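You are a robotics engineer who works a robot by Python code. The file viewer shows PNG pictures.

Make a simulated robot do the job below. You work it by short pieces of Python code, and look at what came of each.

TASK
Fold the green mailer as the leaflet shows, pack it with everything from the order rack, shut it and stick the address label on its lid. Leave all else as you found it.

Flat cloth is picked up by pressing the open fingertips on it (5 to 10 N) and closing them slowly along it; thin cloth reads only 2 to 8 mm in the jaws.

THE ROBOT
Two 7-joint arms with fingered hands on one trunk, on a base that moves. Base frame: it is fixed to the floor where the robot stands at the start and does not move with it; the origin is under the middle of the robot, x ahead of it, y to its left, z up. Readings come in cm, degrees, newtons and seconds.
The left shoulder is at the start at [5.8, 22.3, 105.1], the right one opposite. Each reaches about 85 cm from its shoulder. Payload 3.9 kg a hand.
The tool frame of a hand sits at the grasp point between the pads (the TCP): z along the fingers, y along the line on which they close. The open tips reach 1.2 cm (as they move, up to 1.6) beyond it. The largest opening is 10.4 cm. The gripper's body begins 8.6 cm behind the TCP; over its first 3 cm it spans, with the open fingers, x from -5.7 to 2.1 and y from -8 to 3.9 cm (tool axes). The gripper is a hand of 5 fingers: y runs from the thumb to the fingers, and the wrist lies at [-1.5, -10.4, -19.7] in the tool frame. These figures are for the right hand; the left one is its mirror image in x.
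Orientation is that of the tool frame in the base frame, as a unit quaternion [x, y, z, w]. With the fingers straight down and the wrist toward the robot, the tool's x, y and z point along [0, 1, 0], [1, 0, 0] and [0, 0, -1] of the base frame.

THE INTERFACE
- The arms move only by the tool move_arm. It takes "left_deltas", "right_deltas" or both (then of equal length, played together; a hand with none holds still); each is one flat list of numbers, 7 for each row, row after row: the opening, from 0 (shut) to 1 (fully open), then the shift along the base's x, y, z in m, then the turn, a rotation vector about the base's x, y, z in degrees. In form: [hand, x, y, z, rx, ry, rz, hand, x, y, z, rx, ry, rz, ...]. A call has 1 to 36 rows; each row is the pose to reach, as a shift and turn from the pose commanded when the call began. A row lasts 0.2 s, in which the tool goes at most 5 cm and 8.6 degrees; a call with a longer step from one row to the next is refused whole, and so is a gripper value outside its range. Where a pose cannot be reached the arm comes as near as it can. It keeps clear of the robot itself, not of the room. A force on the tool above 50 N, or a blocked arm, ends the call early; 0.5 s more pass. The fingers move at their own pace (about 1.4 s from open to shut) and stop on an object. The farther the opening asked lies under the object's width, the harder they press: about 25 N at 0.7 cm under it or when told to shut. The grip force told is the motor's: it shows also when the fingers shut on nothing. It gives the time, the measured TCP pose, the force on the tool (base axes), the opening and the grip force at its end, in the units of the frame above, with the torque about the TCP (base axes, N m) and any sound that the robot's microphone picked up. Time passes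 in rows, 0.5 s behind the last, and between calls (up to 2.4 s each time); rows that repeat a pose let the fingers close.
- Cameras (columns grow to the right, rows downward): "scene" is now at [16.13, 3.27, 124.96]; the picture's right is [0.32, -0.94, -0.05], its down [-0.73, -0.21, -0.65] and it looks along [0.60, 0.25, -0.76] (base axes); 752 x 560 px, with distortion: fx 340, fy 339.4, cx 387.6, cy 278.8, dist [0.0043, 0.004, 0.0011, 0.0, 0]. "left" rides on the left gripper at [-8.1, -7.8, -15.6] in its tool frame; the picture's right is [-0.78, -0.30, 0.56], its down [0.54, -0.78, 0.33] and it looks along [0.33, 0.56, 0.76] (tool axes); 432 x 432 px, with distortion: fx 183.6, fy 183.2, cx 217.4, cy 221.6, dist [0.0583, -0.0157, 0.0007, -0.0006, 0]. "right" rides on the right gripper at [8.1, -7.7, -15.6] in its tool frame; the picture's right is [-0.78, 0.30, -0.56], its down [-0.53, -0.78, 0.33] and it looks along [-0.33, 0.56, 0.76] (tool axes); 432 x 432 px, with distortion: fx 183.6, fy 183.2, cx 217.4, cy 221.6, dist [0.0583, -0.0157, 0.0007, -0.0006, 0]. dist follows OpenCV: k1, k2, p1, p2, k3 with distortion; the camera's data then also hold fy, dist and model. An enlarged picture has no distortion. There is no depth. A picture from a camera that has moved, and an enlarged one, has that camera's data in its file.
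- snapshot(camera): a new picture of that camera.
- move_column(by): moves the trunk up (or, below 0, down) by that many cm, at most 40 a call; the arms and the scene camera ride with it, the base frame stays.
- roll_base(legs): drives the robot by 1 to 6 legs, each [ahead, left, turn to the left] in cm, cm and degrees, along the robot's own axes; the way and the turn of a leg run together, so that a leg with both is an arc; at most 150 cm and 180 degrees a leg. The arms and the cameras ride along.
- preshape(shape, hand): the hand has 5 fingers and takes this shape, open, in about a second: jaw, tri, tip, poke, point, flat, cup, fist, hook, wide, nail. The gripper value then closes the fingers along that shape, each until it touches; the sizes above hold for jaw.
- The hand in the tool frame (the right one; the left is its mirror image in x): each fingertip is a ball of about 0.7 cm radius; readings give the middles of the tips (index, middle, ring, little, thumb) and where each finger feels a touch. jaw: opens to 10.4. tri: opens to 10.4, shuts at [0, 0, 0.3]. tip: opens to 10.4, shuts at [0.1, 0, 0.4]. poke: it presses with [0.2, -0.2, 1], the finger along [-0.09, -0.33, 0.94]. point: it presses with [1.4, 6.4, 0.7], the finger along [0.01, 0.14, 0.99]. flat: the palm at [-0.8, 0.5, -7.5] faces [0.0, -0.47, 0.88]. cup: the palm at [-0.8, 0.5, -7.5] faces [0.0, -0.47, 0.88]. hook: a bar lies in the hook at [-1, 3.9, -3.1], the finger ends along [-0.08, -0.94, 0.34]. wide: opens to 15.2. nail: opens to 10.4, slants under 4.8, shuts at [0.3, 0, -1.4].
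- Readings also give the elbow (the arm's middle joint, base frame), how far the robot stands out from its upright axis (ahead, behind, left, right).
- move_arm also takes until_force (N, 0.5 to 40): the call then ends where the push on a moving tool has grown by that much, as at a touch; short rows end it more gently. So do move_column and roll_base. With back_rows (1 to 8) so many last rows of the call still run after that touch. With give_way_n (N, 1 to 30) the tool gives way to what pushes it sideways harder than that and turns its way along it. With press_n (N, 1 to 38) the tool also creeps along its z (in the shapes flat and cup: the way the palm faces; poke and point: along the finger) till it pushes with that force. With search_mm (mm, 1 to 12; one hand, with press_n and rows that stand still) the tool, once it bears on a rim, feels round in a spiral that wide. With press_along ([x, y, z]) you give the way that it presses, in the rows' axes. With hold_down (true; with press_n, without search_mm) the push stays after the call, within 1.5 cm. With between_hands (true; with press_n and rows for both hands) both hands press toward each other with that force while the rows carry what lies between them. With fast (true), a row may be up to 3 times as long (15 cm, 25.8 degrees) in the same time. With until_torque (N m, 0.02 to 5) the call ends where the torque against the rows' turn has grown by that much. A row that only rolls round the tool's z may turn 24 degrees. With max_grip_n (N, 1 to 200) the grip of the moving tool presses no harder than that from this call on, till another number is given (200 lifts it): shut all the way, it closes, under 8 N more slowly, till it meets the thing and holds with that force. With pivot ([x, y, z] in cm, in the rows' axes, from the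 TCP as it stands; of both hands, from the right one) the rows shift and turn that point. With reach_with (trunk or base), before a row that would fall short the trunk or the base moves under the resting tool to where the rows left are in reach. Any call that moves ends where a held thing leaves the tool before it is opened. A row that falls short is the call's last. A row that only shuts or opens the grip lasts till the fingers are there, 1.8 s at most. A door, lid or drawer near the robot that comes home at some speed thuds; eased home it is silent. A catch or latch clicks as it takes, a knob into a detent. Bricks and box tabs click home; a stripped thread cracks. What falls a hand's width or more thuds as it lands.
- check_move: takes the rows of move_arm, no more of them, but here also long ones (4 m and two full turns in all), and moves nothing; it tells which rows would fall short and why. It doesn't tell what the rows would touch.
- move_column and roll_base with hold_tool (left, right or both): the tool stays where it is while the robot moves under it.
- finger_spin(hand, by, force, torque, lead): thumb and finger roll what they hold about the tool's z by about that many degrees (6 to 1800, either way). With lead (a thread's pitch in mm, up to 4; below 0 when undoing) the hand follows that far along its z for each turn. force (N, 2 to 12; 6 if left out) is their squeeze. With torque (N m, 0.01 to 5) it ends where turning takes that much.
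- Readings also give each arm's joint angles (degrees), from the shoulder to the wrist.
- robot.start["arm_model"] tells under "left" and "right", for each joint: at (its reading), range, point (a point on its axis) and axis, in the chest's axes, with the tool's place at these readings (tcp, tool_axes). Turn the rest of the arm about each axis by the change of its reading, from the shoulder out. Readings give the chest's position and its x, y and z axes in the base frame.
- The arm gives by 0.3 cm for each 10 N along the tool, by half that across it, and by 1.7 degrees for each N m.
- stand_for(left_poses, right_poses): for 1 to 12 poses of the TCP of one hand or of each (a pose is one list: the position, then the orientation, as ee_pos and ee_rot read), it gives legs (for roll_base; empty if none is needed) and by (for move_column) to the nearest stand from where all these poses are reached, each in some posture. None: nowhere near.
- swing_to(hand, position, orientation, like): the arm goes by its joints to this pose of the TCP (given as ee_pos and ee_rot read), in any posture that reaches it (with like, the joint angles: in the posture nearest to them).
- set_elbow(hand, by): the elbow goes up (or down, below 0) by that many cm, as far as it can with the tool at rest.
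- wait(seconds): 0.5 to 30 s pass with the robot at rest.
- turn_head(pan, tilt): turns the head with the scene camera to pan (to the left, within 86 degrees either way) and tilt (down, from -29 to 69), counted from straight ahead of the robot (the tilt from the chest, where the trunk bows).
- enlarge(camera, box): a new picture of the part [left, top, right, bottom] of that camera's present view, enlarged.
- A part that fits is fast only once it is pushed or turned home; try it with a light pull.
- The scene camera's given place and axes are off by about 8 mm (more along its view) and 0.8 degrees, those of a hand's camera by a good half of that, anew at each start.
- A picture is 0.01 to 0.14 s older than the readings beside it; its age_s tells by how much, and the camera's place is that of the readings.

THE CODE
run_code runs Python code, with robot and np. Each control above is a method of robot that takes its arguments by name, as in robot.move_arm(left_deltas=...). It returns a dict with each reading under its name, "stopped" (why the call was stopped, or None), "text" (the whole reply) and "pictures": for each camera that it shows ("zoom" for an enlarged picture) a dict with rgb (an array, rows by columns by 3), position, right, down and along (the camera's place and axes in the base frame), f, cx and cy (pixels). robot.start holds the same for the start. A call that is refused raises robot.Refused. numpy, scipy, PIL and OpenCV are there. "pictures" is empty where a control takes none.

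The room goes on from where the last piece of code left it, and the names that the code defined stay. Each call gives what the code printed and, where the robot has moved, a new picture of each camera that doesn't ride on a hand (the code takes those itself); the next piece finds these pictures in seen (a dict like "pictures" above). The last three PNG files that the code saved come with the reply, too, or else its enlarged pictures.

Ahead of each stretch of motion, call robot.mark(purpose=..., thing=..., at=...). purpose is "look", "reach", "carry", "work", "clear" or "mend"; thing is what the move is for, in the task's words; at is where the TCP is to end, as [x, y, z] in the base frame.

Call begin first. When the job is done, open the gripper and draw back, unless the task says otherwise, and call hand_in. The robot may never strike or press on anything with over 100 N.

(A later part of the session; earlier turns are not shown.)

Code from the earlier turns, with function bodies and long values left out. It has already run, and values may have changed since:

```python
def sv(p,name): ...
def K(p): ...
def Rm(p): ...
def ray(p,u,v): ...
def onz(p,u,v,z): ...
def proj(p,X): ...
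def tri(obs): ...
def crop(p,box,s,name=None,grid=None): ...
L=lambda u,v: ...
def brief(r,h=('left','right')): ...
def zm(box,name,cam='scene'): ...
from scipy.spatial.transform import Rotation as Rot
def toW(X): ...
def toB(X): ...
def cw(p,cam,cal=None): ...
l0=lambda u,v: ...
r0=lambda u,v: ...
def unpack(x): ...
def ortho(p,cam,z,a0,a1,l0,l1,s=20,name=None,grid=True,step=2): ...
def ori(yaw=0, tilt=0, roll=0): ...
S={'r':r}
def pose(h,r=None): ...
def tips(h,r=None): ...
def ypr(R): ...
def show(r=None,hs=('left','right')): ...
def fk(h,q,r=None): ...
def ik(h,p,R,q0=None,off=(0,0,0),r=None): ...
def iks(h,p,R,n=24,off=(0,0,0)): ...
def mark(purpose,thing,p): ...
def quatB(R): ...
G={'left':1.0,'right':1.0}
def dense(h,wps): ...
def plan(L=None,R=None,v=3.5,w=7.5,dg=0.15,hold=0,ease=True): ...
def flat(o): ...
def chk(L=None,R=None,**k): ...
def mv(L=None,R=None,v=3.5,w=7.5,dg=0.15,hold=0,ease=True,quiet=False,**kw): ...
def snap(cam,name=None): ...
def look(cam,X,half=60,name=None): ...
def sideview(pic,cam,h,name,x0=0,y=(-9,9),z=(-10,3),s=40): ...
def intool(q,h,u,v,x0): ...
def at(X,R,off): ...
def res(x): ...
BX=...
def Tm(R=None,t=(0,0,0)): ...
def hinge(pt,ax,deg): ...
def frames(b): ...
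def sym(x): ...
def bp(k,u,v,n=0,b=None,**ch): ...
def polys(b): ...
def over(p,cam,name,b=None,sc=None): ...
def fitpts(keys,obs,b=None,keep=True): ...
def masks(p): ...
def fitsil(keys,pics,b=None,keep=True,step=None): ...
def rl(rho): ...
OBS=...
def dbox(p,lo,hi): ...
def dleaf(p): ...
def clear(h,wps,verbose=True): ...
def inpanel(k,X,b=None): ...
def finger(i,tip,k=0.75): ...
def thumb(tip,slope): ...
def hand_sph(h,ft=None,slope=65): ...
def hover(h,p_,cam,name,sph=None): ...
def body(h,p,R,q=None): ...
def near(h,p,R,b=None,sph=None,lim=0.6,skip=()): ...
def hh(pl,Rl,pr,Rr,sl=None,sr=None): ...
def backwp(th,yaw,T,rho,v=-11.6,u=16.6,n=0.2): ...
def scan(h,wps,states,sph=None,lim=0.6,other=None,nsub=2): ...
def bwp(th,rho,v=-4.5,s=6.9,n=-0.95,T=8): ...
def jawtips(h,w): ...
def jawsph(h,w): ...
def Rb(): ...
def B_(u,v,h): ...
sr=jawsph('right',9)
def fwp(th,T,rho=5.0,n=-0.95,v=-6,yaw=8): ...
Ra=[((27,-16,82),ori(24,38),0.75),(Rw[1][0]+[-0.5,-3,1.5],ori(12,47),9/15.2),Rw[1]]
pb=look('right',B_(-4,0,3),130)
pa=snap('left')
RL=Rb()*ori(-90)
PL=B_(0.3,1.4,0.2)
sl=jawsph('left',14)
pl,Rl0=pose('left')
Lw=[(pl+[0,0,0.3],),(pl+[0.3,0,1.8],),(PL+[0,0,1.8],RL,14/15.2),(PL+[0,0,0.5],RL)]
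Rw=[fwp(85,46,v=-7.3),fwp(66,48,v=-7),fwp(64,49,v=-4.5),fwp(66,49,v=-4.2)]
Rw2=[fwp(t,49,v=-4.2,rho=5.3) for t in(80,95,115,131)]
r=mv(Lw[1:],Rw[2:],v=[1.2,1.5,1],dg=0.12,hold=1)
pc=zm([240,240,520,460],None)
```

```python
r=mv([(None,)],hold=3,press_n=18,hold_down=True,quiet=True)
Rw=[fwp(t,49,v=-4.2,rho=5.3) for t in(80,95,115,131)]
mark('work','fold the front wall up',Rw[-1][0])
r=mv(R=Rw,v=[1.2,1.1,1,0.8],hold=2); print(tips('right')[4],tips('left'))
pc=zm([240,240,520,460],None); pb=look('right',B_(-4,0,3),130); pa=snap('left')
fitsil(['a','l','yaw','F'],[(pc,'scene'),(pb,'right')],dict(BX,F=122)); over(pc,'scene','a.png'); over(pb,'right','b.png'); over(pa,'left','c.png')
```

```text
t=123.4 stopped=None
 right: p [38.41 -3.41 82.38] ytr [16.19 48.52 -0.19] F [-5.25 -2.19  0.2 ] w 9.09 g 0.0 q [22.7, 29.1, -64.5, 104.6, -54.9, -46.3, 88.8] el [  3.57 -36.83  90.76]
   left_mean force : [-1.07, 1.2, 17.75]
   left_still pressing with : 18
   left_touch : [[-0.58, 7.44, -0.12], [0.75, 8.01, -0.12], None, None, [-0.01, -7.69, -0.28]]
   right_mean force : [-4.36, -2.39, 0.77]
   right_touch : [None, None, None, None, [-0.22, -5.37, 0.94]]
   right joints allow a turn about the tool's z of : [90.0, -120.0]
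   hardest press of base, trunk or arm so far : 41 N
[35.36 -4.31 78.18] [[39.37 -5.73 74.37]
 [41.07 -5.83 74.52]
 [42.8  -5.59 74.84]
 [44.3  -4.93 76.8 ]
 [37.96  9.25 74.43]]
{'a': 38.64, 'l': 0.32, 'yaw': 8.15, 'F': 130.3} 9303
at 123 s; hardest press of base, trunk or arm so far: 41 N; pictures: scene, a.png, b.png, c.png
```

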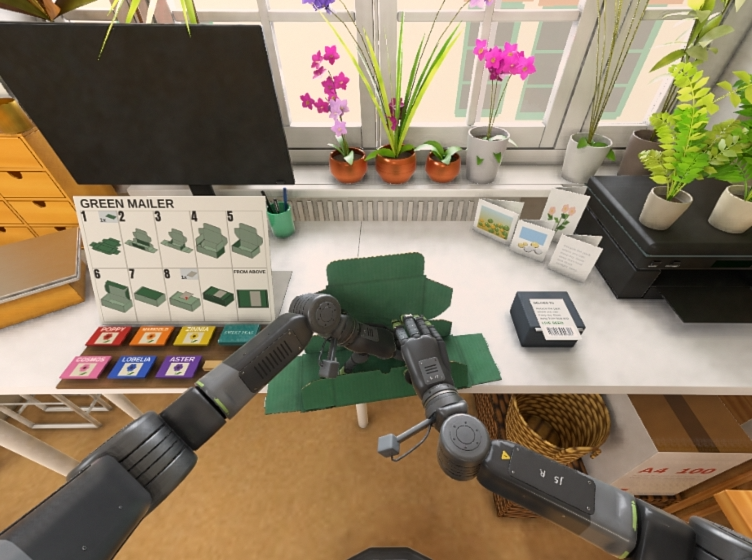

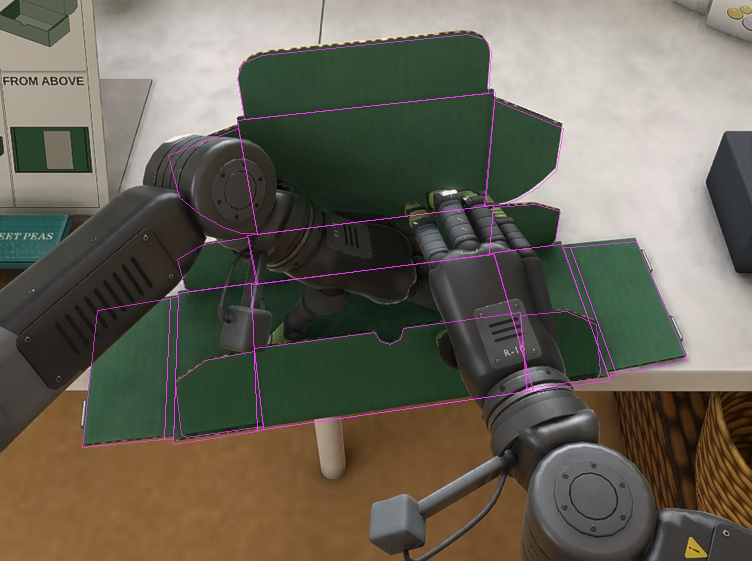

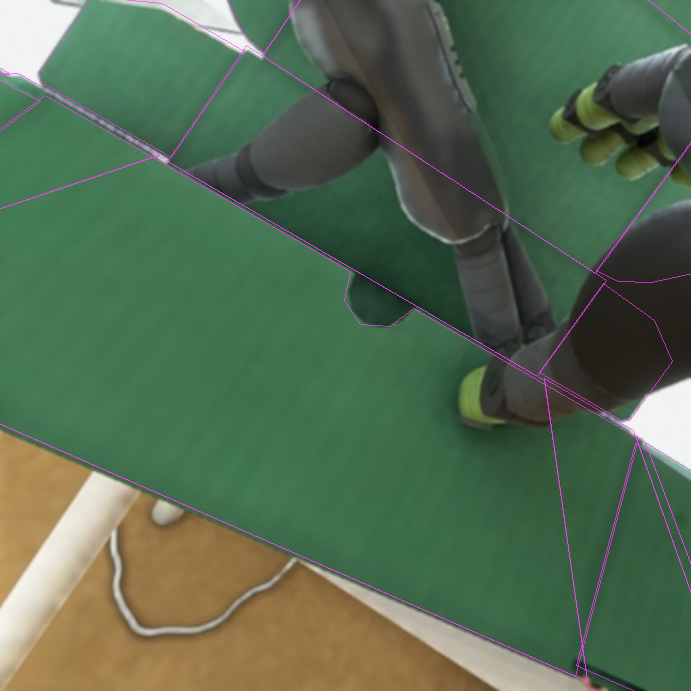

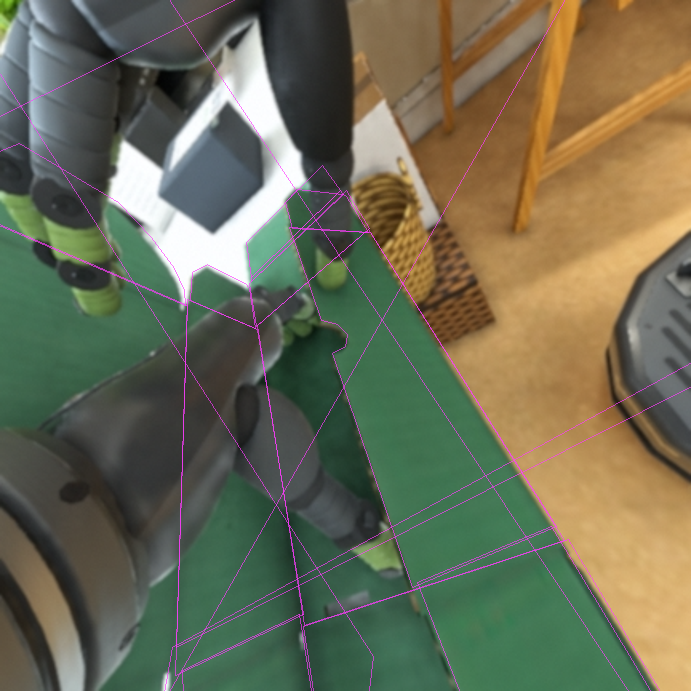

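```python
Rw=[fwp(t,49,v=-4.2,rho=5.3) for t in(110,88)]+[fwp(80,49,v=-6,rho=5.6,n=-3)]
mark('clear','front wall of the green mailer',Rw[-1][0])
r=mv(R=Rw,v=[1.2,1.5,2],quiet=True)
pc=zm([240,240,520,460],None); fitsil(['a','l','yaw','B','F'],[(pc,'scene')],dict(BX,F=88,a=38.9))
pl,Rl0=pose('left'); c0=np.array([BX['a'],BX['l'],0]); Rz=Rot.from_euler('z',-BX['yaw']-0.3,degrees=True)
tg=Rz.apply(pl-c0)+[37.9,0,0]; tg[2]=pl[2]+0.3
mark('mend','green mailer',tg)
r=mv([(pl+[0,0,0.3],)],hold=2,press_n=5,quiet=True)
tg[2]=pose('left')[0][2]
r=mv([(tg,Rz*Rl0)],w=1.8,press_n=5,hold_down=True)
pc=zm([240,240,520,460],None); fitsil(['a','l','yaw','B','F'],[(pc,'scene')],dict(BX,yaw=3,a=38.2)); over(pc,'scene','a.png')
```

```text
{'a': 39.01, 'l': 0.42, 'yaw': 8.2, 'B': 86.03, 'F': 86.24} 5258
t=128.4 stopped=None
 left: p [38.22  1.23 73.62] ytr [-90.5    0.32  -0.16] F [-0.33  1.35  5.4 ] w 14.12 g 5.2 q [44.3, 14.8, -50.5, 67.6, 71.7, -68.7, -60.6] el [14.75 28.87 95.17]
   left_still pressing with : 5
   left_touch : [[-0.59, 7.3, -0.15], [0.92, 8.09, -0.11], None, None, [-0.02, -7.59, -0.21]]
   left joints allow a turn about the tool's z of : [50.0, -110.0]
   hardest press of base, trunk or arm so far : 41 N
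{'a': 39.01, 'l': 0.41, 'yaw': 8.21, 'B': 86.34, 'F': 68.16} 5058
at 128 s; hardest press of base, trunk or arm so far: 41 N; pictures: scene, a.png
```

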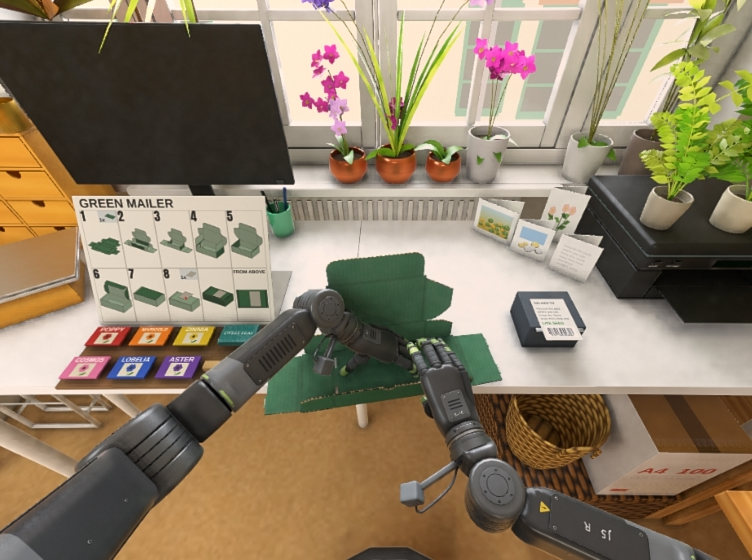

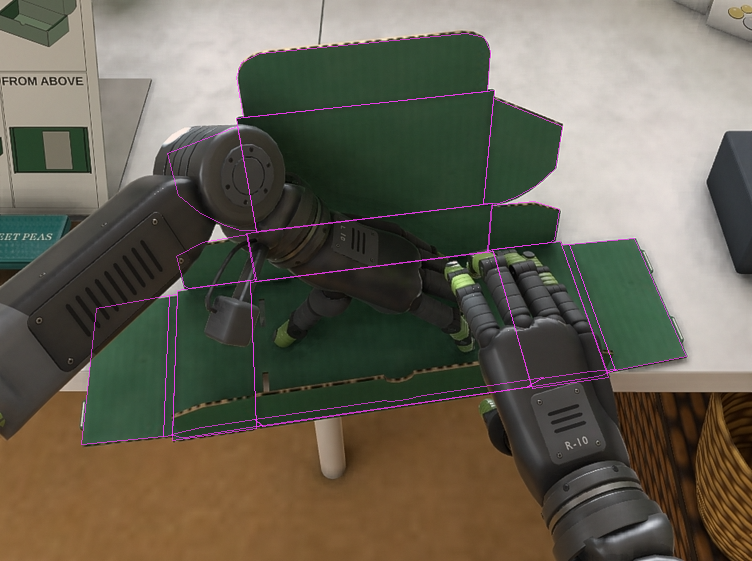

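```python
BX['F']=86.3
BT=dict(BX,a=37.9,l=0.3,yaw=-0.3)
def earwp(h,v,w,b,phi=30,hh_=4.2,du=0):
    s_=1 if h=='left' else -1; R=Rot.from_euler('z',b['yaw'],degrees=True)*Rot.from_rotvec([-s_*phi,0,0],degrees=True)*ori(0,0)
    t=jawtips(h,w); mid=(t[0]+t[4])/2
    return (bp('base',du,s_*v,hh_,b=b)-R.apply(mid),R,w/15.2)
EAR=[(0,20,15.2),(0,15.7,15.2),(5,15.6,13.3),(30,15.2,8.8),(60,13.7,4.6),(78,12.3,2.9),(100,10.4,2.9),(126,8.1,2.9)]
for h in('right','left'):
    q=np.array(S['r'][h+'_joint angles'])
    for al,v,w in EAR:
        p,R,g=earwp(h,v,w,BT); q,e,pts=ik(h,p,R,q); b=dict(BT,FL=al,FR=al,BL=al,BR=al)
        best=min([(round(float(dbox(c,*OBS[o])-r_),1),n,o) for n,c,r_ in body(h,p,R,q)+[(n,p+R.apply(c),r_) for n,c,r_ in jawsph(h,w)] for o in OBS])
        print(h,al,p.round(1),q.round().astype(int),round(e,1),best,'|',near(h,p,R,b,jawsph(h,w),0.7))
a=earwp('left',8.1,2.9,BT); b=earwp('right',8.1,2.9,BT); print(hh(a[0],a[1],b[0],b[1],jawsph('left',2.9),jawsph('right',2.9)))
```

```text
right 0 [ 37.8 -19.3  76.6] [ 56  57 -90  99  35 -22  82] 0.0 (2.5, 'ringtip', 'table') | 
right 0 [ 37.8 -15.   76.6] [ 54  52 -87 100  29 -28  86] 0.0 (2.5, 'ringtip', 'table') | thumb/FR:-0.3out index/BR:0.1out thumbtip/FR:0.4out indextip/BR:0.4out middle/BR:0.5out middletip/BR:0.5out
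right 5 [ 37.8 -15.2  77.2] [ 55  53 -87 101  30 -28  86] 0.0 (2.4, 'ringtip', 'table') | thumb/FR:-0.4out index/BR:-0.2out indextip/BR:-0.1out thumbtip/FR:-0.0out middletip/BR:0.1out middle/BR:0.2out
right 30 [ 37.8 -15.3  78. ] [ 56  53 -87 102  31 -29  86] 0.0 (2.4, 'ringtip', 'table') | indextip/BR:-0.3out index/BR:-0.1out thumbtip/FR:-0.0out thumb/FR:0.1out middletip/BR:0.5out
right 60 [ 37.8 -13.8  78.1] [ 55  51 -86 103  30 -31  87] 0.0 (2.4, 'ringtip', 'table') | indextip/BR:-0.4out index/BR:-0.0out thumbtip/FR:0.1out thumb/FR:0.5out
right 78 [ 37.8 -12.4  78.1] [ 55  50 -86 103  28 -33  88] 0.0 (2.4, 'ringtip', 'table') | indextip/BR:-0.4out index/BR:-0.2out thumbtip/FR:0.1out thumb/FR:0.5out
right 100 [ 37.8 -10.5  78.1] [ 54  47 -85 103  27 -35  90] 0.0 (2.4, 'ringtip', 'table') | index/BR:-0.4out indextip/BR:-0.4out thumbtip/FR:0.1out thumb/FR:0.3out
right 126 [37.9 -8.2 78.1] [ 54  44 -84 102  25 -38  91] 0.0 (2.4, 'ringtip', 'table') | index/BR:-0.6out indextip/BR:-0.2out thumb/FR:0.2out thumbtip/FR:0.2out middle/BR:0.4out
left 0 [38.  19.9 76.6] [  9  16   2  98  42 -66   8] 0.0 (0.0, 'little2', 'rack') | 
left 0 [38.  15.6 76.6] [  9  12  -2  99  36 -66  12] 0.0 (2.5, 'ringtip', 'table') | thumb/FL:-0.3out index/BL:0.1out thumbtip/FL:0.4out indextip/BL:0.4out middle/BL:0.5out middletip/BL:0.5out
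left 5 [38.  15.8 77.2] [  9  12  -2 100  36 -67  12] 0.0 (2.4, 'ringtip', 'table') | thumb/FL:-0.4out index/BL:-0.2out indextip/BL:-0.1out thumbtip/FL:-0.0out middletip/BL:0.1out middle/BL:0.2out
left 30 [38.  15.9 78. ] [ 10  12  -1 101  36 -68  13] 0.0 (2.4, 'ringtip', 'table') | indextip/BL:-0.3out index/BL:-0.1out thumbtip/FL:-0.0out thumb/FL:0.1out middletip/BL:0.5out
left 60 [38.  14.4 78.1] [ 10  11  -3 102  34 -68  14] 0.0 (2.4, 'ringtip', 'table') | indextip/BL:-0.4out index/BL:-0.0out thumbtip/FL:0.1out thumb/FL:0.5out
left 78 [38.  13.  78.1] [ 10   9  -4 102  32 -68  15] 0.0 (2.4, 'ringtip', 'table') | indextip/BL:-0.4out index/BL:-0.2out thumbtip/FL:0.1out thumb/FL:0.5out
left 100 [38.  11.1 78.1] [ 10   7  -6 102  29 -68  17] 0.0 (2.4, 'ringtip', 'table') | index/BL:-0.4out indextip/BL:-0.4out thumbtip/FL:0.1out thumb/FL:0.3out
left 126 [37.9  8.8 78.1] [ 10   5  -8 102  26 -67  18] 0.0 (2.4, 'ringtip', 'table') | index/BL:-0.6out indextip/BL:-0.2out thumb/FL:0.2out thumbtip/FL:0.2out middle/BL:0.4out
(12.7, 'cam', 'cam')
at 128 s; hardest press of base, trunk or arm so far: 41 N; pictures: none, as the robot has not moved
```

```python
def earwp(h,v,w,b,phi=33,hh_=4.2,du=0):
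    s_=1 if h=='left' else -1; yc=s_*np.degrees(np.arctan(0.62*np.cos(np.radians(phi))/(w+1.44)))
    R=Rot.from_euler('z',b['yaw']+yc,degrees=True)*Rot.from_rotvec([-s_*phi,0,0],degrees=True)*ori(0,0)
    t=jawtips(h,w); mid=(t[0]+t[4])/2
    return (bp('base',du,s_*v,hh_,b=b)-R.apply(mid),R,w/15.2)
pl,Rl0=pose('left'); pr,Rr0=pose('right')
Lw=[(pl+[0,0,0.9],),(pl+[-2,0,1.0],ori(-90.3)),((32.6,1.2,pl[2]+1.0),ori(-90.3))]
Rw=[(pr+[-2.5,-3,2],),((32,-17,84),ori(10,25),0.85),earwp('right',20,15.2,BT,hh_=7)]
scan('left',Lw,[BX,dict(BX,yaw=8),BT],jawsph('left',14),nsub=1); scan('right',Rw,[BX,BX,BT],jawsph('right',13),lim=1.2); chk(Lw,Rw)
```

```text
1.0 [38.2  1.2 74.5] [ 45  15 -50  68  72 -69 -60]  (7.1, 'palm', 'table')  | wrist/lid:-0.1in wrist/T:-0.0in wrist/WL:0.0in
2.0 [36.2  1.2 74.6] [ 42  17 -51  75  70 -69 -56]  (7.2, 'palm', 'table')  | 
3.0 [32.6  1.2 74.6] [ 38  21 -52  84  68 -69 -50]  (7.2, 'palm', 'table')  | index/F:0.0in indextip/F:0.3in
0.5 [31.5 -7.8 83.9]   (16.9, 'palm', 'table')  | 
1.0 [30.2 -9.3 84.9] [ 12  44 -64 123 -61 -50  92]  (18.3, 'palm', 'table')  | 
1.5 [ 31.1 -13.1  84.5]   (17.8, 'palm', 'table')  | 
2.0 [ 32. -17.  84.] [ 26  55 -63 129 -13 -59  75]  (17.2, 'palm', 'label')  | 
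2.5 [ 34.9 -18.1  81.7]   (10.9, 'palm', 'label')  | 
3.0 [ 37.8 -19.2  79.5] [ 40  58 -66 103  45 -29  66]  (5.3, 'palm', 'label')  | 
12 rows: every row is in reach
left fingertips at the last pose, as now bent (base frame): [[39.6, 37.3, 75.1], [41.4, 37.5, 75.2], [42.9, 37.9, 75.5], [44.3, 38.7, 77.5], [36.0, 51.8, 75.2]]
right fingertips at the last pose, as now bent (base frame): [[53.8, 28.5, 79.5], [54.2, 27.2, 78.6], [54.7, 25.7, 78.0], [55.2, 23.5, 78.6], [43.9, 25.4, 79.2]]
at 128 s; hardest press of base, trunk or arm so far: 41 N; pictures: scene
```

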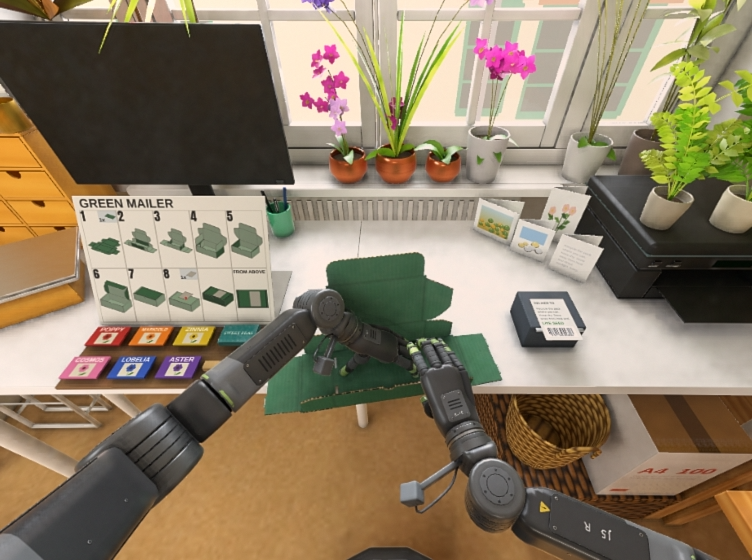

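```python
Lw=[(pl+[0,0,0.9],),(pl+[-1.5,-3,1.0],ori(-87.5)),((32.7,-2.2,pl[2]+1.0),ori(-87.5))]
Rw=[(pr+[-3,-4,2.5],),((32,-18,84),ori(10,25),0.85),earwp('right',20.5,15.2,BT,hh_=7)]
print([hh(a[0],(list(a)+[Rl0])[1],b[0],(list(b)+[Rr0])[1],jawsph('left',14),jawsph('right',12)) for a,b in zip(Lw,Rw)])
mark('work','square the green mailer at the table edge',Lw[-1][0])
r=mv(Lw,Rw,v=[3,3,2.2],w=6)
pc=zm([240,240,520,460],None); fitsil(['a','l','yaw','B'],[(pc,'scene')],dict(BX,yaw=2,a=37.6)); over(pc,'scene','a.png')
```

```text
[(9.5, 'palm', 'indextip'), (9.0, 'middle1', 'indextip'), (8.8, 'middle2', 'thumbtip')]
t=129.6 stopped=stopped in row 4 (left hand): the held thing left the tool; the commanded pose is now the measured one
 left: p [37.96  1.04 74.17] ytr [-90.86  -0.14  -0.21] F [-0.54 -0.05 -0.2 ] w 13.93 g 0.0 q [44.4, 15.0, -50.6, 68.9, 71.3, -69.4, -59.2] el [14.49 28.75 95.42]
 right: p [30.45 -9.97 84.88] ytr [16.03 48.51  0.17] F [0.14 0.48 0.3 ] w 10.08 g 0.1 q [11.8, 45.1, -63.1, 123.4, -59.5, -50.0, 91.7] el [ -2.91 -44.51  94.16]
   left joints allow a turn about the tool's z of : [60.0, -120.0]
   right joints allow a turn about the tool's z of : [110.0, -120.0]
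   hardest press of base, trunk or arm so far : 41 N
   stopped in row 4 (left hand) : the held thing left the tool; the commanded pose is now the measured one
{'a': 39.01, 'l': 0.45, 'yaw': 8.22, 'B': 86.3} 5056
at 130 s; hardest press of base, trunk or arm so far: 41 N; pictures: scene, a.png
```

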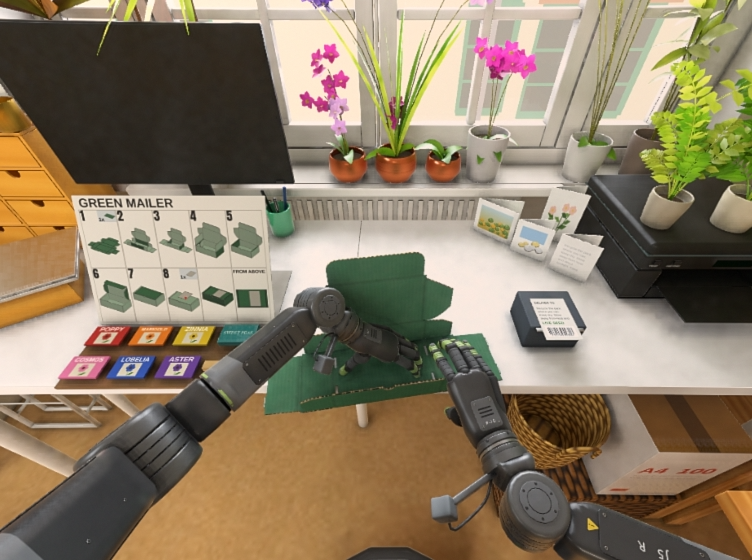

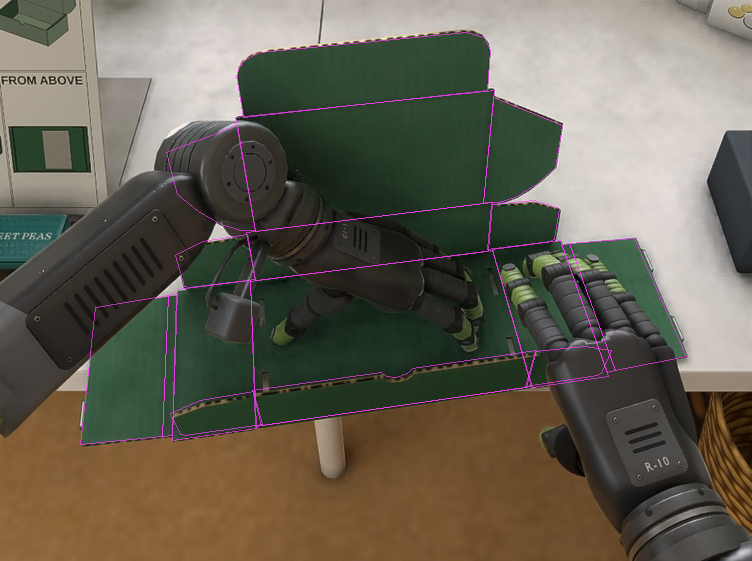

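```python
G['right']=0.67
Lw=Lw[1:]; Rw=Rw[1:]
r=mv(Lw,Rw,v=[3,2.2],w=6)
pc=zm([240,240,520,460],None); fitsil(['a','l','yaw','B'],[(pc,'scene')],dict(BX,yaw=2,a=37.6)); over(pc,'scene','a.png')
```

```text
t=133.2 stopped=None
 left: p [32.79 -2.05 74.46] ytr [-87.6    0.36   0.06] F [ 0.89 -0.16 -0.5 ] w 13.92 g 0.0 q [38.5, 16.8, -52.9, 83.6, 63.5, -67.1, -44.9] el [12.12 29.85 93.22]
 right: p [ 37.49 -19.76  79.6 ] ytr [-1.89  0.14 33.13] F [ 1.   -0.51  0.  ] w 15.16 g 0.1 q [40.4, 59.0, -66.0, 103.5, 46.3, -28.0, 65.6] el [  3.99 -49.8  103.94]
   left joints allow a turn about the tool's z of : [130.0, -110.0]
   right joints allow a turn about the tool's z of : [150.0, -10.0]
   hardest press of base, trunk or arm so far : 41 N
{'a': 37.95, 'l': 0.07, 'yaw': 3.44, 'B': 85.7} 5949
at 133 s; hardest press of base, trunk or arm so far: 41 N; pictures: scene, a.png
```

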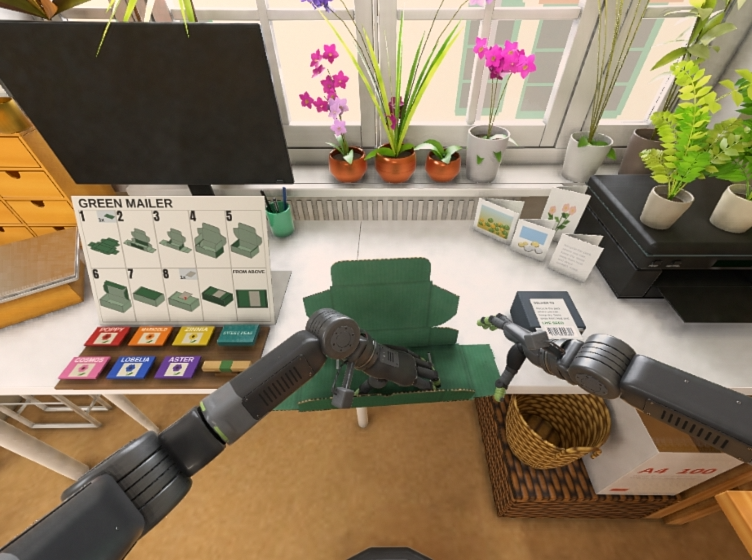

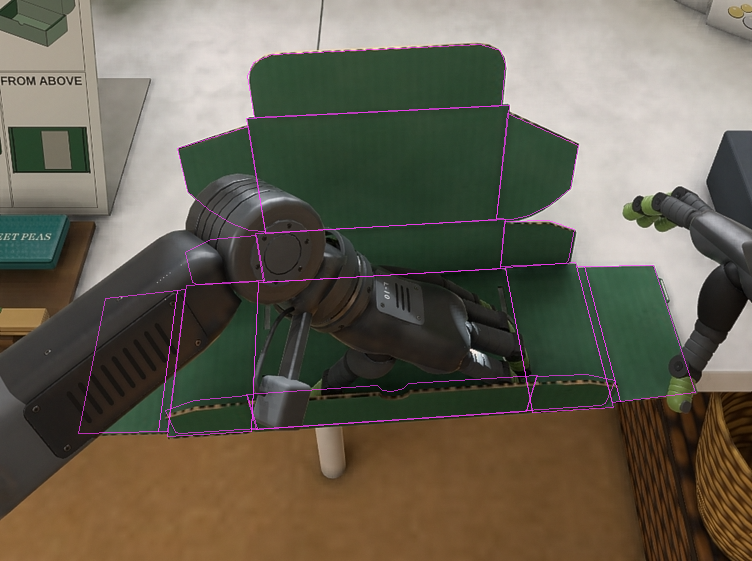

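```python
BT=dict(BX,a=37.5,yaw=2.0,l=0)
pl,Rl0=pose('left')
Lw=[((31.9,-2.4,74.6),),((34.3,-1,76.5),),((34,3,84),ori(-80)),((32.5,12,86),Rot.from_rotvec([-10,0,0],degrees=True)*ori(-48)),((34.5,19,84.5),Rot.from_rotvec([-25,0,0],degrees=True)*ori(-14),1.0),earwp('left',19,15.2,BT,hh_=7)]
scan('left',Lw,[BT]*6,jawsph('left',14.5),lim=1.0); chk(Lw)
```

```text
0.5 [32.3 -2.2 74.5]   (7.1, 'palm', 'table')  | index/F:0.2in indextip/F:0.4in index/FR:0.5in indextip/FR:0.5in thumb/F:0.6in thumbtip/F:0.9in palm/F:0.9in
1.0 [31.9 -2.4 74.6] [ 38  17 -53  85  63 -67 -44]  (7.2, 'palm', 'table')  | index/F:-0.3in indextip/F:-0.1in indextip/FR:0.0in index/FR:0.1in thumb/F:0.2in thumbtip/F:0.4in palm/F:0.8in
1.5 [33.1 -1.7 75.6]   (8.2, 'palm', 'table')  | 
2.0 [34.3 -1.  76.5] [ 41  18 -51  83  66 -69 -46]  (9.1, 'palm', 'table')  | 
2.5 [34.2  1.  80.2]   (12.9, 'palm', 'table')  | 
3.0 [34.  3. 84.] [ 42  25 -46  98  66 -76 -32]  (16.6, 'palm', 'table')  | 
3.5 [33.2  7.5 85. ]   (17.6, 'palm', 'table')  | 
4.0 [32.5 12.  86. ] [ 24  40 -29 115  59 -66  -5]  (17.9, 'palm', 'rack')  | 
4.5 [33.5 15.5 85.2]   (14.0, 'palm', 'rack')  | 
5.0 [34.5 19.  84.5] [ 10  40 -13 113  55 -60  19]  (10.8, 'palm', 'rack')  | 
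5.5 [35.7 18.8 82. ]   (7.6, 'palm', 'rack')  | 
6.0 [36.9 18.5 79.5] [  8  31 -12 106  45 -56  31]  (4.4, 'palm', 'rack')  | 
17 rows: every row is in reach
left fingertips at the last pose, as now bent (base frame): [[44.5, 65.0, 80.5], [44.1, 66.3, 79.5], [43.5, 67.8, 78.9], [42.3, 70.0, 79.7], [29.9, 60.1, 80.3]]
at 133 s; hardest press of base, trunk or arm so far: 41 N; pictures: scene
```

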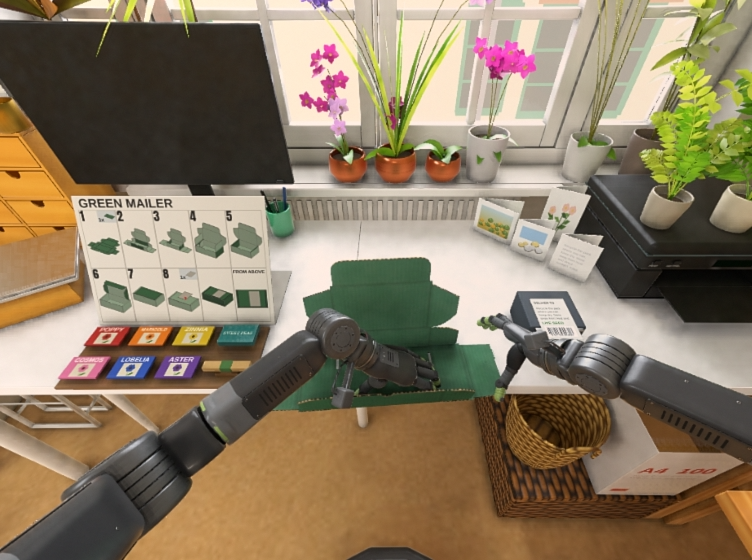

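```python
mark('reach','corner ears of the green mailer',Lw[-1][0])
r=mv(Lw,v=[0.6,2,3.5,3.5,3.5,2.5]); print(r['left_fingertips'],r['right_fingertips'])
pc=zm([240,240,520,460],None); pa=snap('left'); pb=snap('right')
fitsil(['a','l','yaw','B','F'],[(pc,'scene')],dict(BT,F=87)); over(pc,'scene','a.png'); over(pa,'left','b.png'); over(pb,'right','c.png')
```

```text
t=138.1 stopped=None
 left: p [36.5  18.58 79.78] ytr [  3.84  -0.09 -32.87] F [-0.2   0.37  0.5 ] w 15.15 g 0.1 q [8.3, 34.2, -14.8, 106.7, 44.6, -54.6, 35.0] el [-2.7  39.7  91.22]
   left joints allow a turn about the tool's z of : [190.0, -80.0]
   hardest press of base, trunk or arm so far : 41 N
[[-0.59, 8.22, -1.39], [1.2, 8.24, -1.3], [2.82, 8.34, -1.67], [4.66, 7.71, -3.83], [0.03, -8.29, -1.52]] [[0.61, 8.18, -1.4], [-1.12, 8.28, -1.31], [-2.82, 8.29, -1.65], [-4.64, 7.79, -3.79], [0.01, -8.3, -1.47]]
{'a': 37.47, 'l': -0.06, 'yaw': 1.76, 'B': 85.58, 'F': 90.54} 4496
at 138 s; hardest press of base, trunk or arm so far: 41 N; pictures: scene, a.png, b.png, c.png
```

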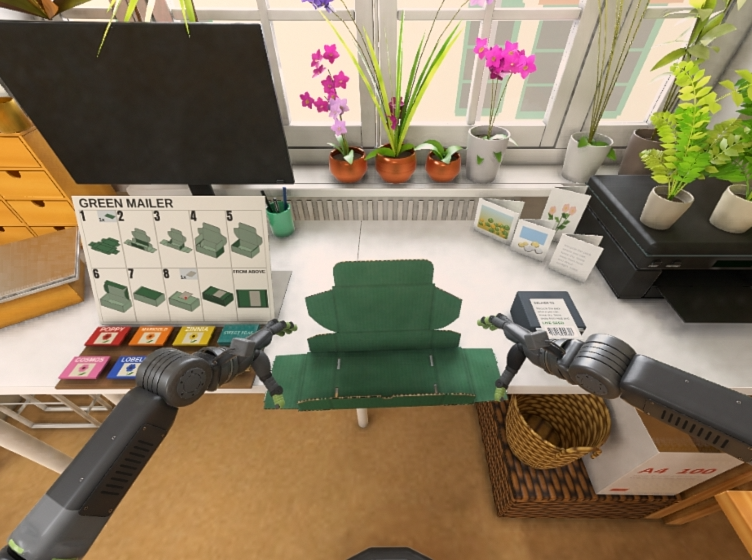

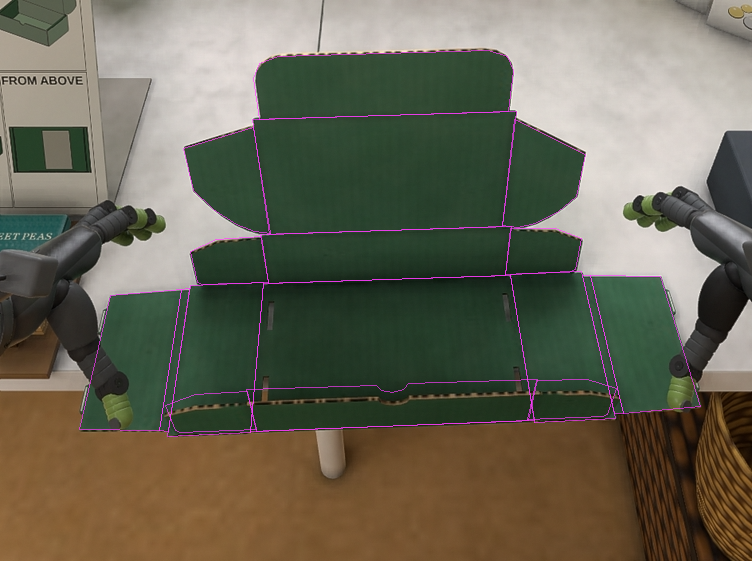

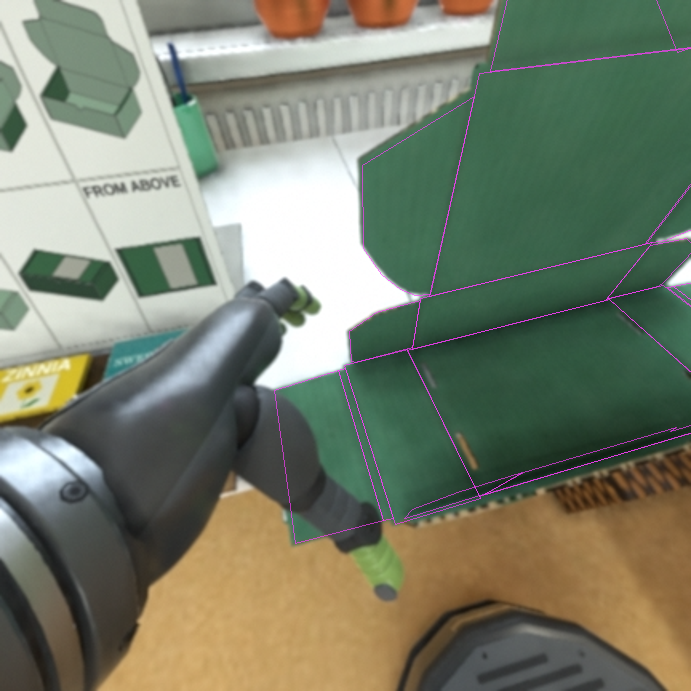

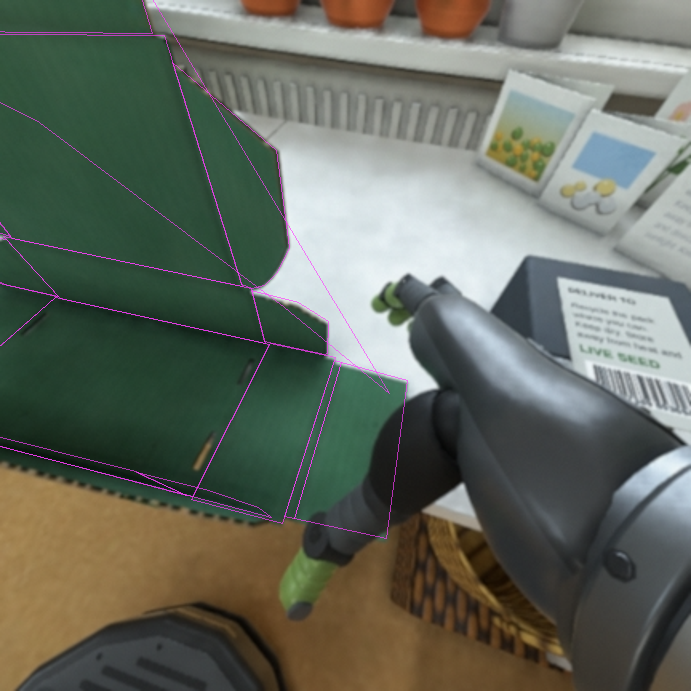

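```python
fitpts(['F'],[(pc,'scene','F',(-13.15,10.55),(251,401)),(pc,'scene','F',(-13.15,-10.55),(535,392))])
E1=[(18,15.2,4.4),(15.8,15.2,4.0),(15.6,13.3,4.1),(15.2,9.0,4.2)]
Lw=[earwp('left',v,w,BX,hh_=h_,du=-0.1) for v,w,h_ in E1]; Rw=[earwp('right',v,w,BX,hh_=h_,du=-0.1) for v,w,h_ in E1]
mark('work','fold the corner ears in',Rw[-1][0])
r=mv(Lw,Rw,v=[1.6,0.9,1,1],dg=0.075,hold=1)
pc=zm([270,260,500,432],None); pa=snap('left'); pb=snap('right')
BX.update(FL=30,FR=30,BL=30,BR=30); over(pc,'scene','a.png'); over(pa,'left','b.png'); over(pb,'right','c.png')
```

```text
{'F': 82.72} res [-5.  1.  4. -1.]
t=141.7 stopped=stopped in row 13 (left hand): the held thing left the tool; the commanded pose is now the measured one
 left: p [37.13 15.35 77.75] ytr [  4.51  -0.18 -32.82] F [-0.15 -0.16  0.1 ] w 8.91 g 0.1 q [9.2, 28.9, -17.8, 104.2, 38.2, -53.6, 36.6] el [-2.4  37.32 89.41]
 right: p [ 38.   -15.65  77.94] ytr [-1.15 -0.31 33.21] F [ 0.41 -0.02  0.9 ] w 13.05 g 16.6 q [39.5, 52.1, -65.8, 101.4, 40.2, -31.0, 69.2] el [  6.01 -47.34 101.48]
   right_touch : [[0.59, 5.92, -0.3], None, None, None, [0.2, -5.3, 0.16]]
   left joints allow a turn about the tool's z of : [180.0, -90.0]
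   right joints allow a turn about the tool's z of : [150.0, -20.0]
   hardest press of base, trunk or arm so far : 41 N
   stopped in row 13 (left hand) : the held thing left the tool; the commanded pose is now the measured one
at 142 s; hardest press of base, trunk or arm so far: 41 N; pictures: scene, a.png, b.png, c.png
```

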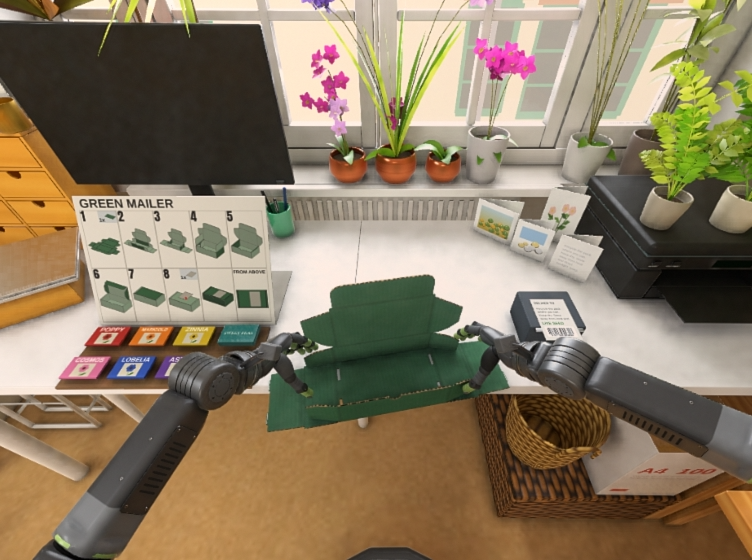

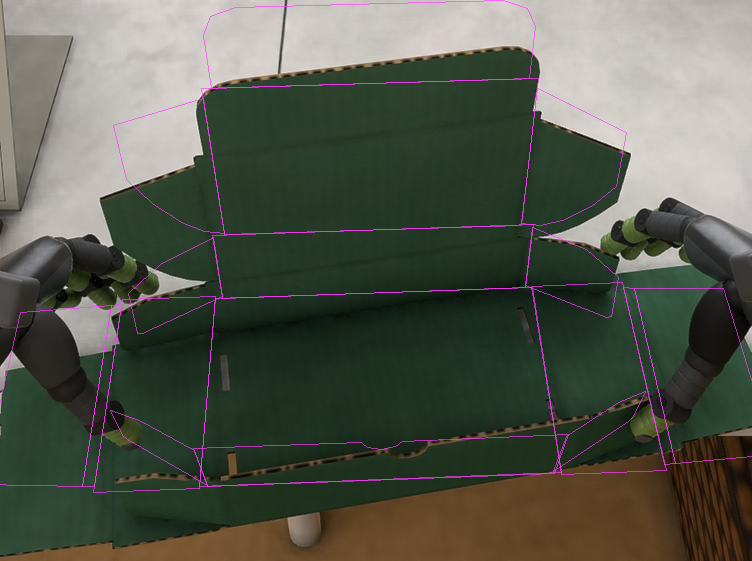

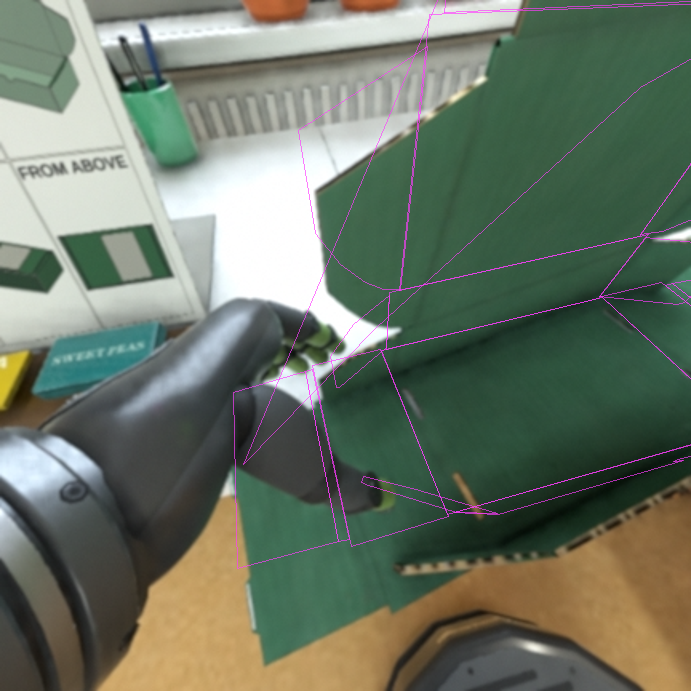

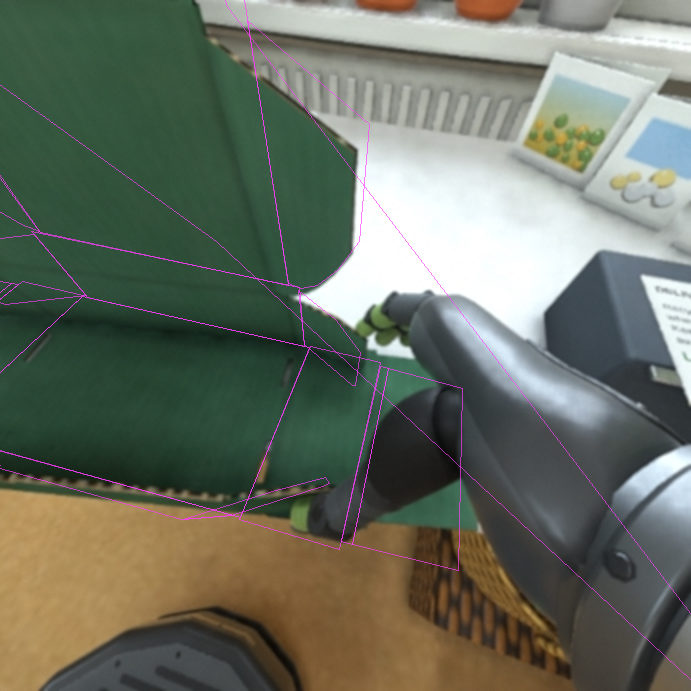

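```python
k6=lambda u,v:((u+.5)/1.6-.5,(v+.5)/1.6-.5)
obs=[(pc,'scene','base',(3.5,10.13),(225,373)),(pc,'scene','base',(3.5,-10.13),(524,325)),(pc,'scene','WL',(23.5,15.28),(101,199)),(pc,'scene','WR',(23.5,-15.28),(630,154)),(pc,'scene','lid',(26.25,9.78),(194,157)),(pc,'scene','lid',(26.25,-9.78),(541,111)),
(pc,'scene','BL',(11.35,16.7),(112,314)),(pc,'scene','FL',(-11.35,16.7),(115,481)),(pc,'scene','F',(-13.15,10.55),(238,477)),(pc,'scene','F',(-12,0),(407,455)),(pc,'scene','OL',(-6.85,17.4),(113,547)),(pc,'scene','IL',(6.08,24.28),(6,371)),
(pa,'left','IL',(-6.08,24.28),k6(264,664)),(pa,'left','OL',(-6.85,17.4),k6(392,612)),(pa,'left','FL',(-11.35,16.7),k6(397,567)),(pa,'left','WL',(23.5,15.28),k6(317,190)),(pb,'right','WR',(23.5,-15.28),k6(357,150)),(pb,'right','base',(3.5,-10.13),k6(288,373))]
fitpts(['a','l','z','yaw','pitch','roll','F','B','FL','BL','WR'],obs,dict(BX,FL=5,BL=5))
BX.update(FR=10,BR=10); over(pc,'scene','a.png'); print(S['r']['right_fingertips'],tips('right'),tips('left'))
pb=look('right',pose('right')[0],90); over(pb,'right','b.png'); look('scene',pose('right')[0],55,'c.png');
```

```text
{'a': 36.38, 'l': -0.61, 'z': 73.7, 'yaw': 9.55, 'pitch': 0.17, 'roll': 0.14, 'F': 89.72, 'B': 93.36, 'FL': 15.64, 'BL': 3.44, 'WR': 20.08} res [ -0.  -1.   0.   0.  -2.  -1.   0.   0.  -1.  -1.   0.  -0.  -1.   0.  -0.  -0. -19.  -0.   0.  -0.  -1.   2.  -1.  -0.   4.  -2.   2.  -0.   5.  -0.   5.
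   3.   1.   0.  -0.   0.]
[[0.6, 6.61, -0.29], [-1.13, 6.89, -0.31], [-2.83, 7.47, -1.03], [-4.29, 6.56, -2.53], [0.04, -5.92, 0.01]] [[ 44.62 -15.44  78.47]
 [ 44.87 -16.9   77.54]
 [ 45.41 -18.73  77.21]
 [ 44.46 -20.76  77.67]
 [ 32.09 -15.49  77.99]] [[42.38 15.03 77.76]
 [42.27 16.47 76.8 ]
 [42.17 18.07 76.11]
 [41.94 20.21 76.74]
 [31.95 14.76 77.52]]
at 143 s; hardest press of base, trunk or arm so far: 41 N; pictures: a.png, b.png, c.png
```

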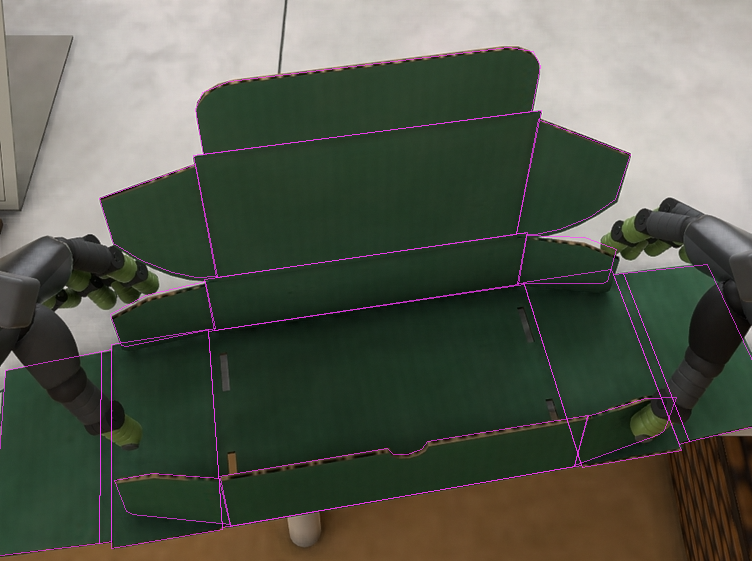

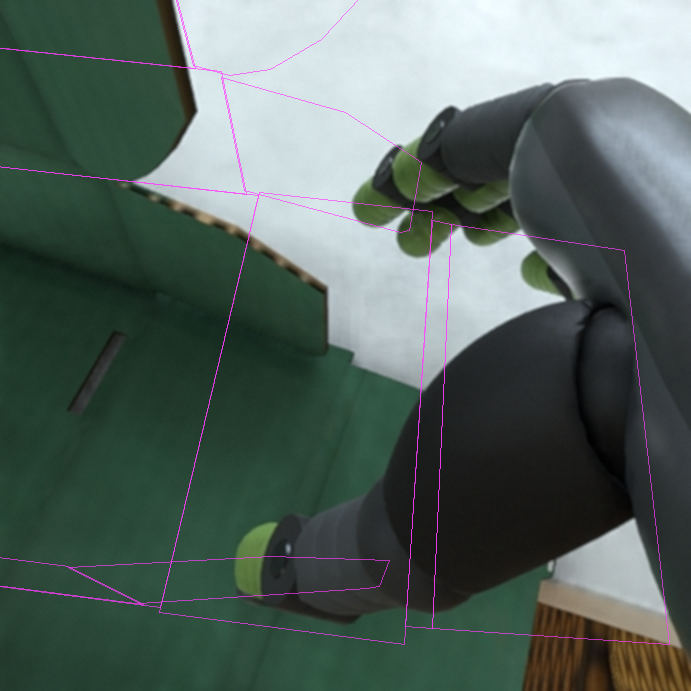

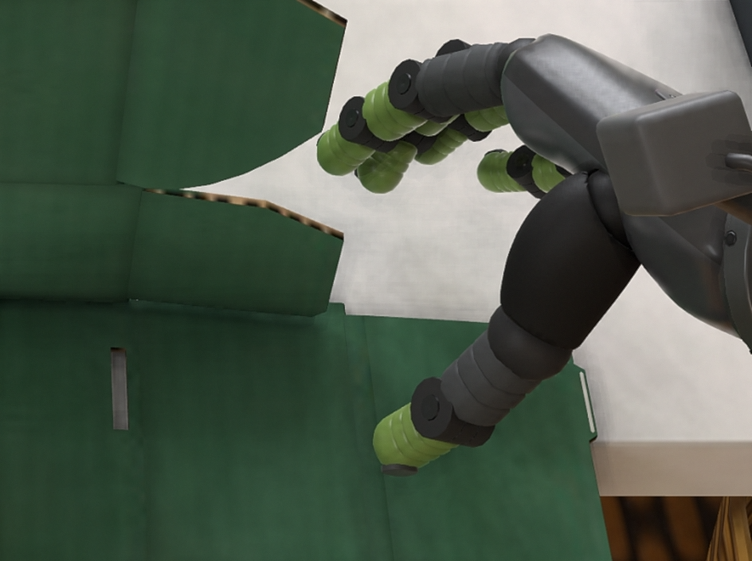

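```python
pc=zm([240,250,540,474],'a.png'); pa=snap('left','b.png'); pb=snap('right','c.png')
```

```text
at 143 s; hardest press of base, trunk or arm so far: 41 N; pictures: a.png, b.png, c.png
```

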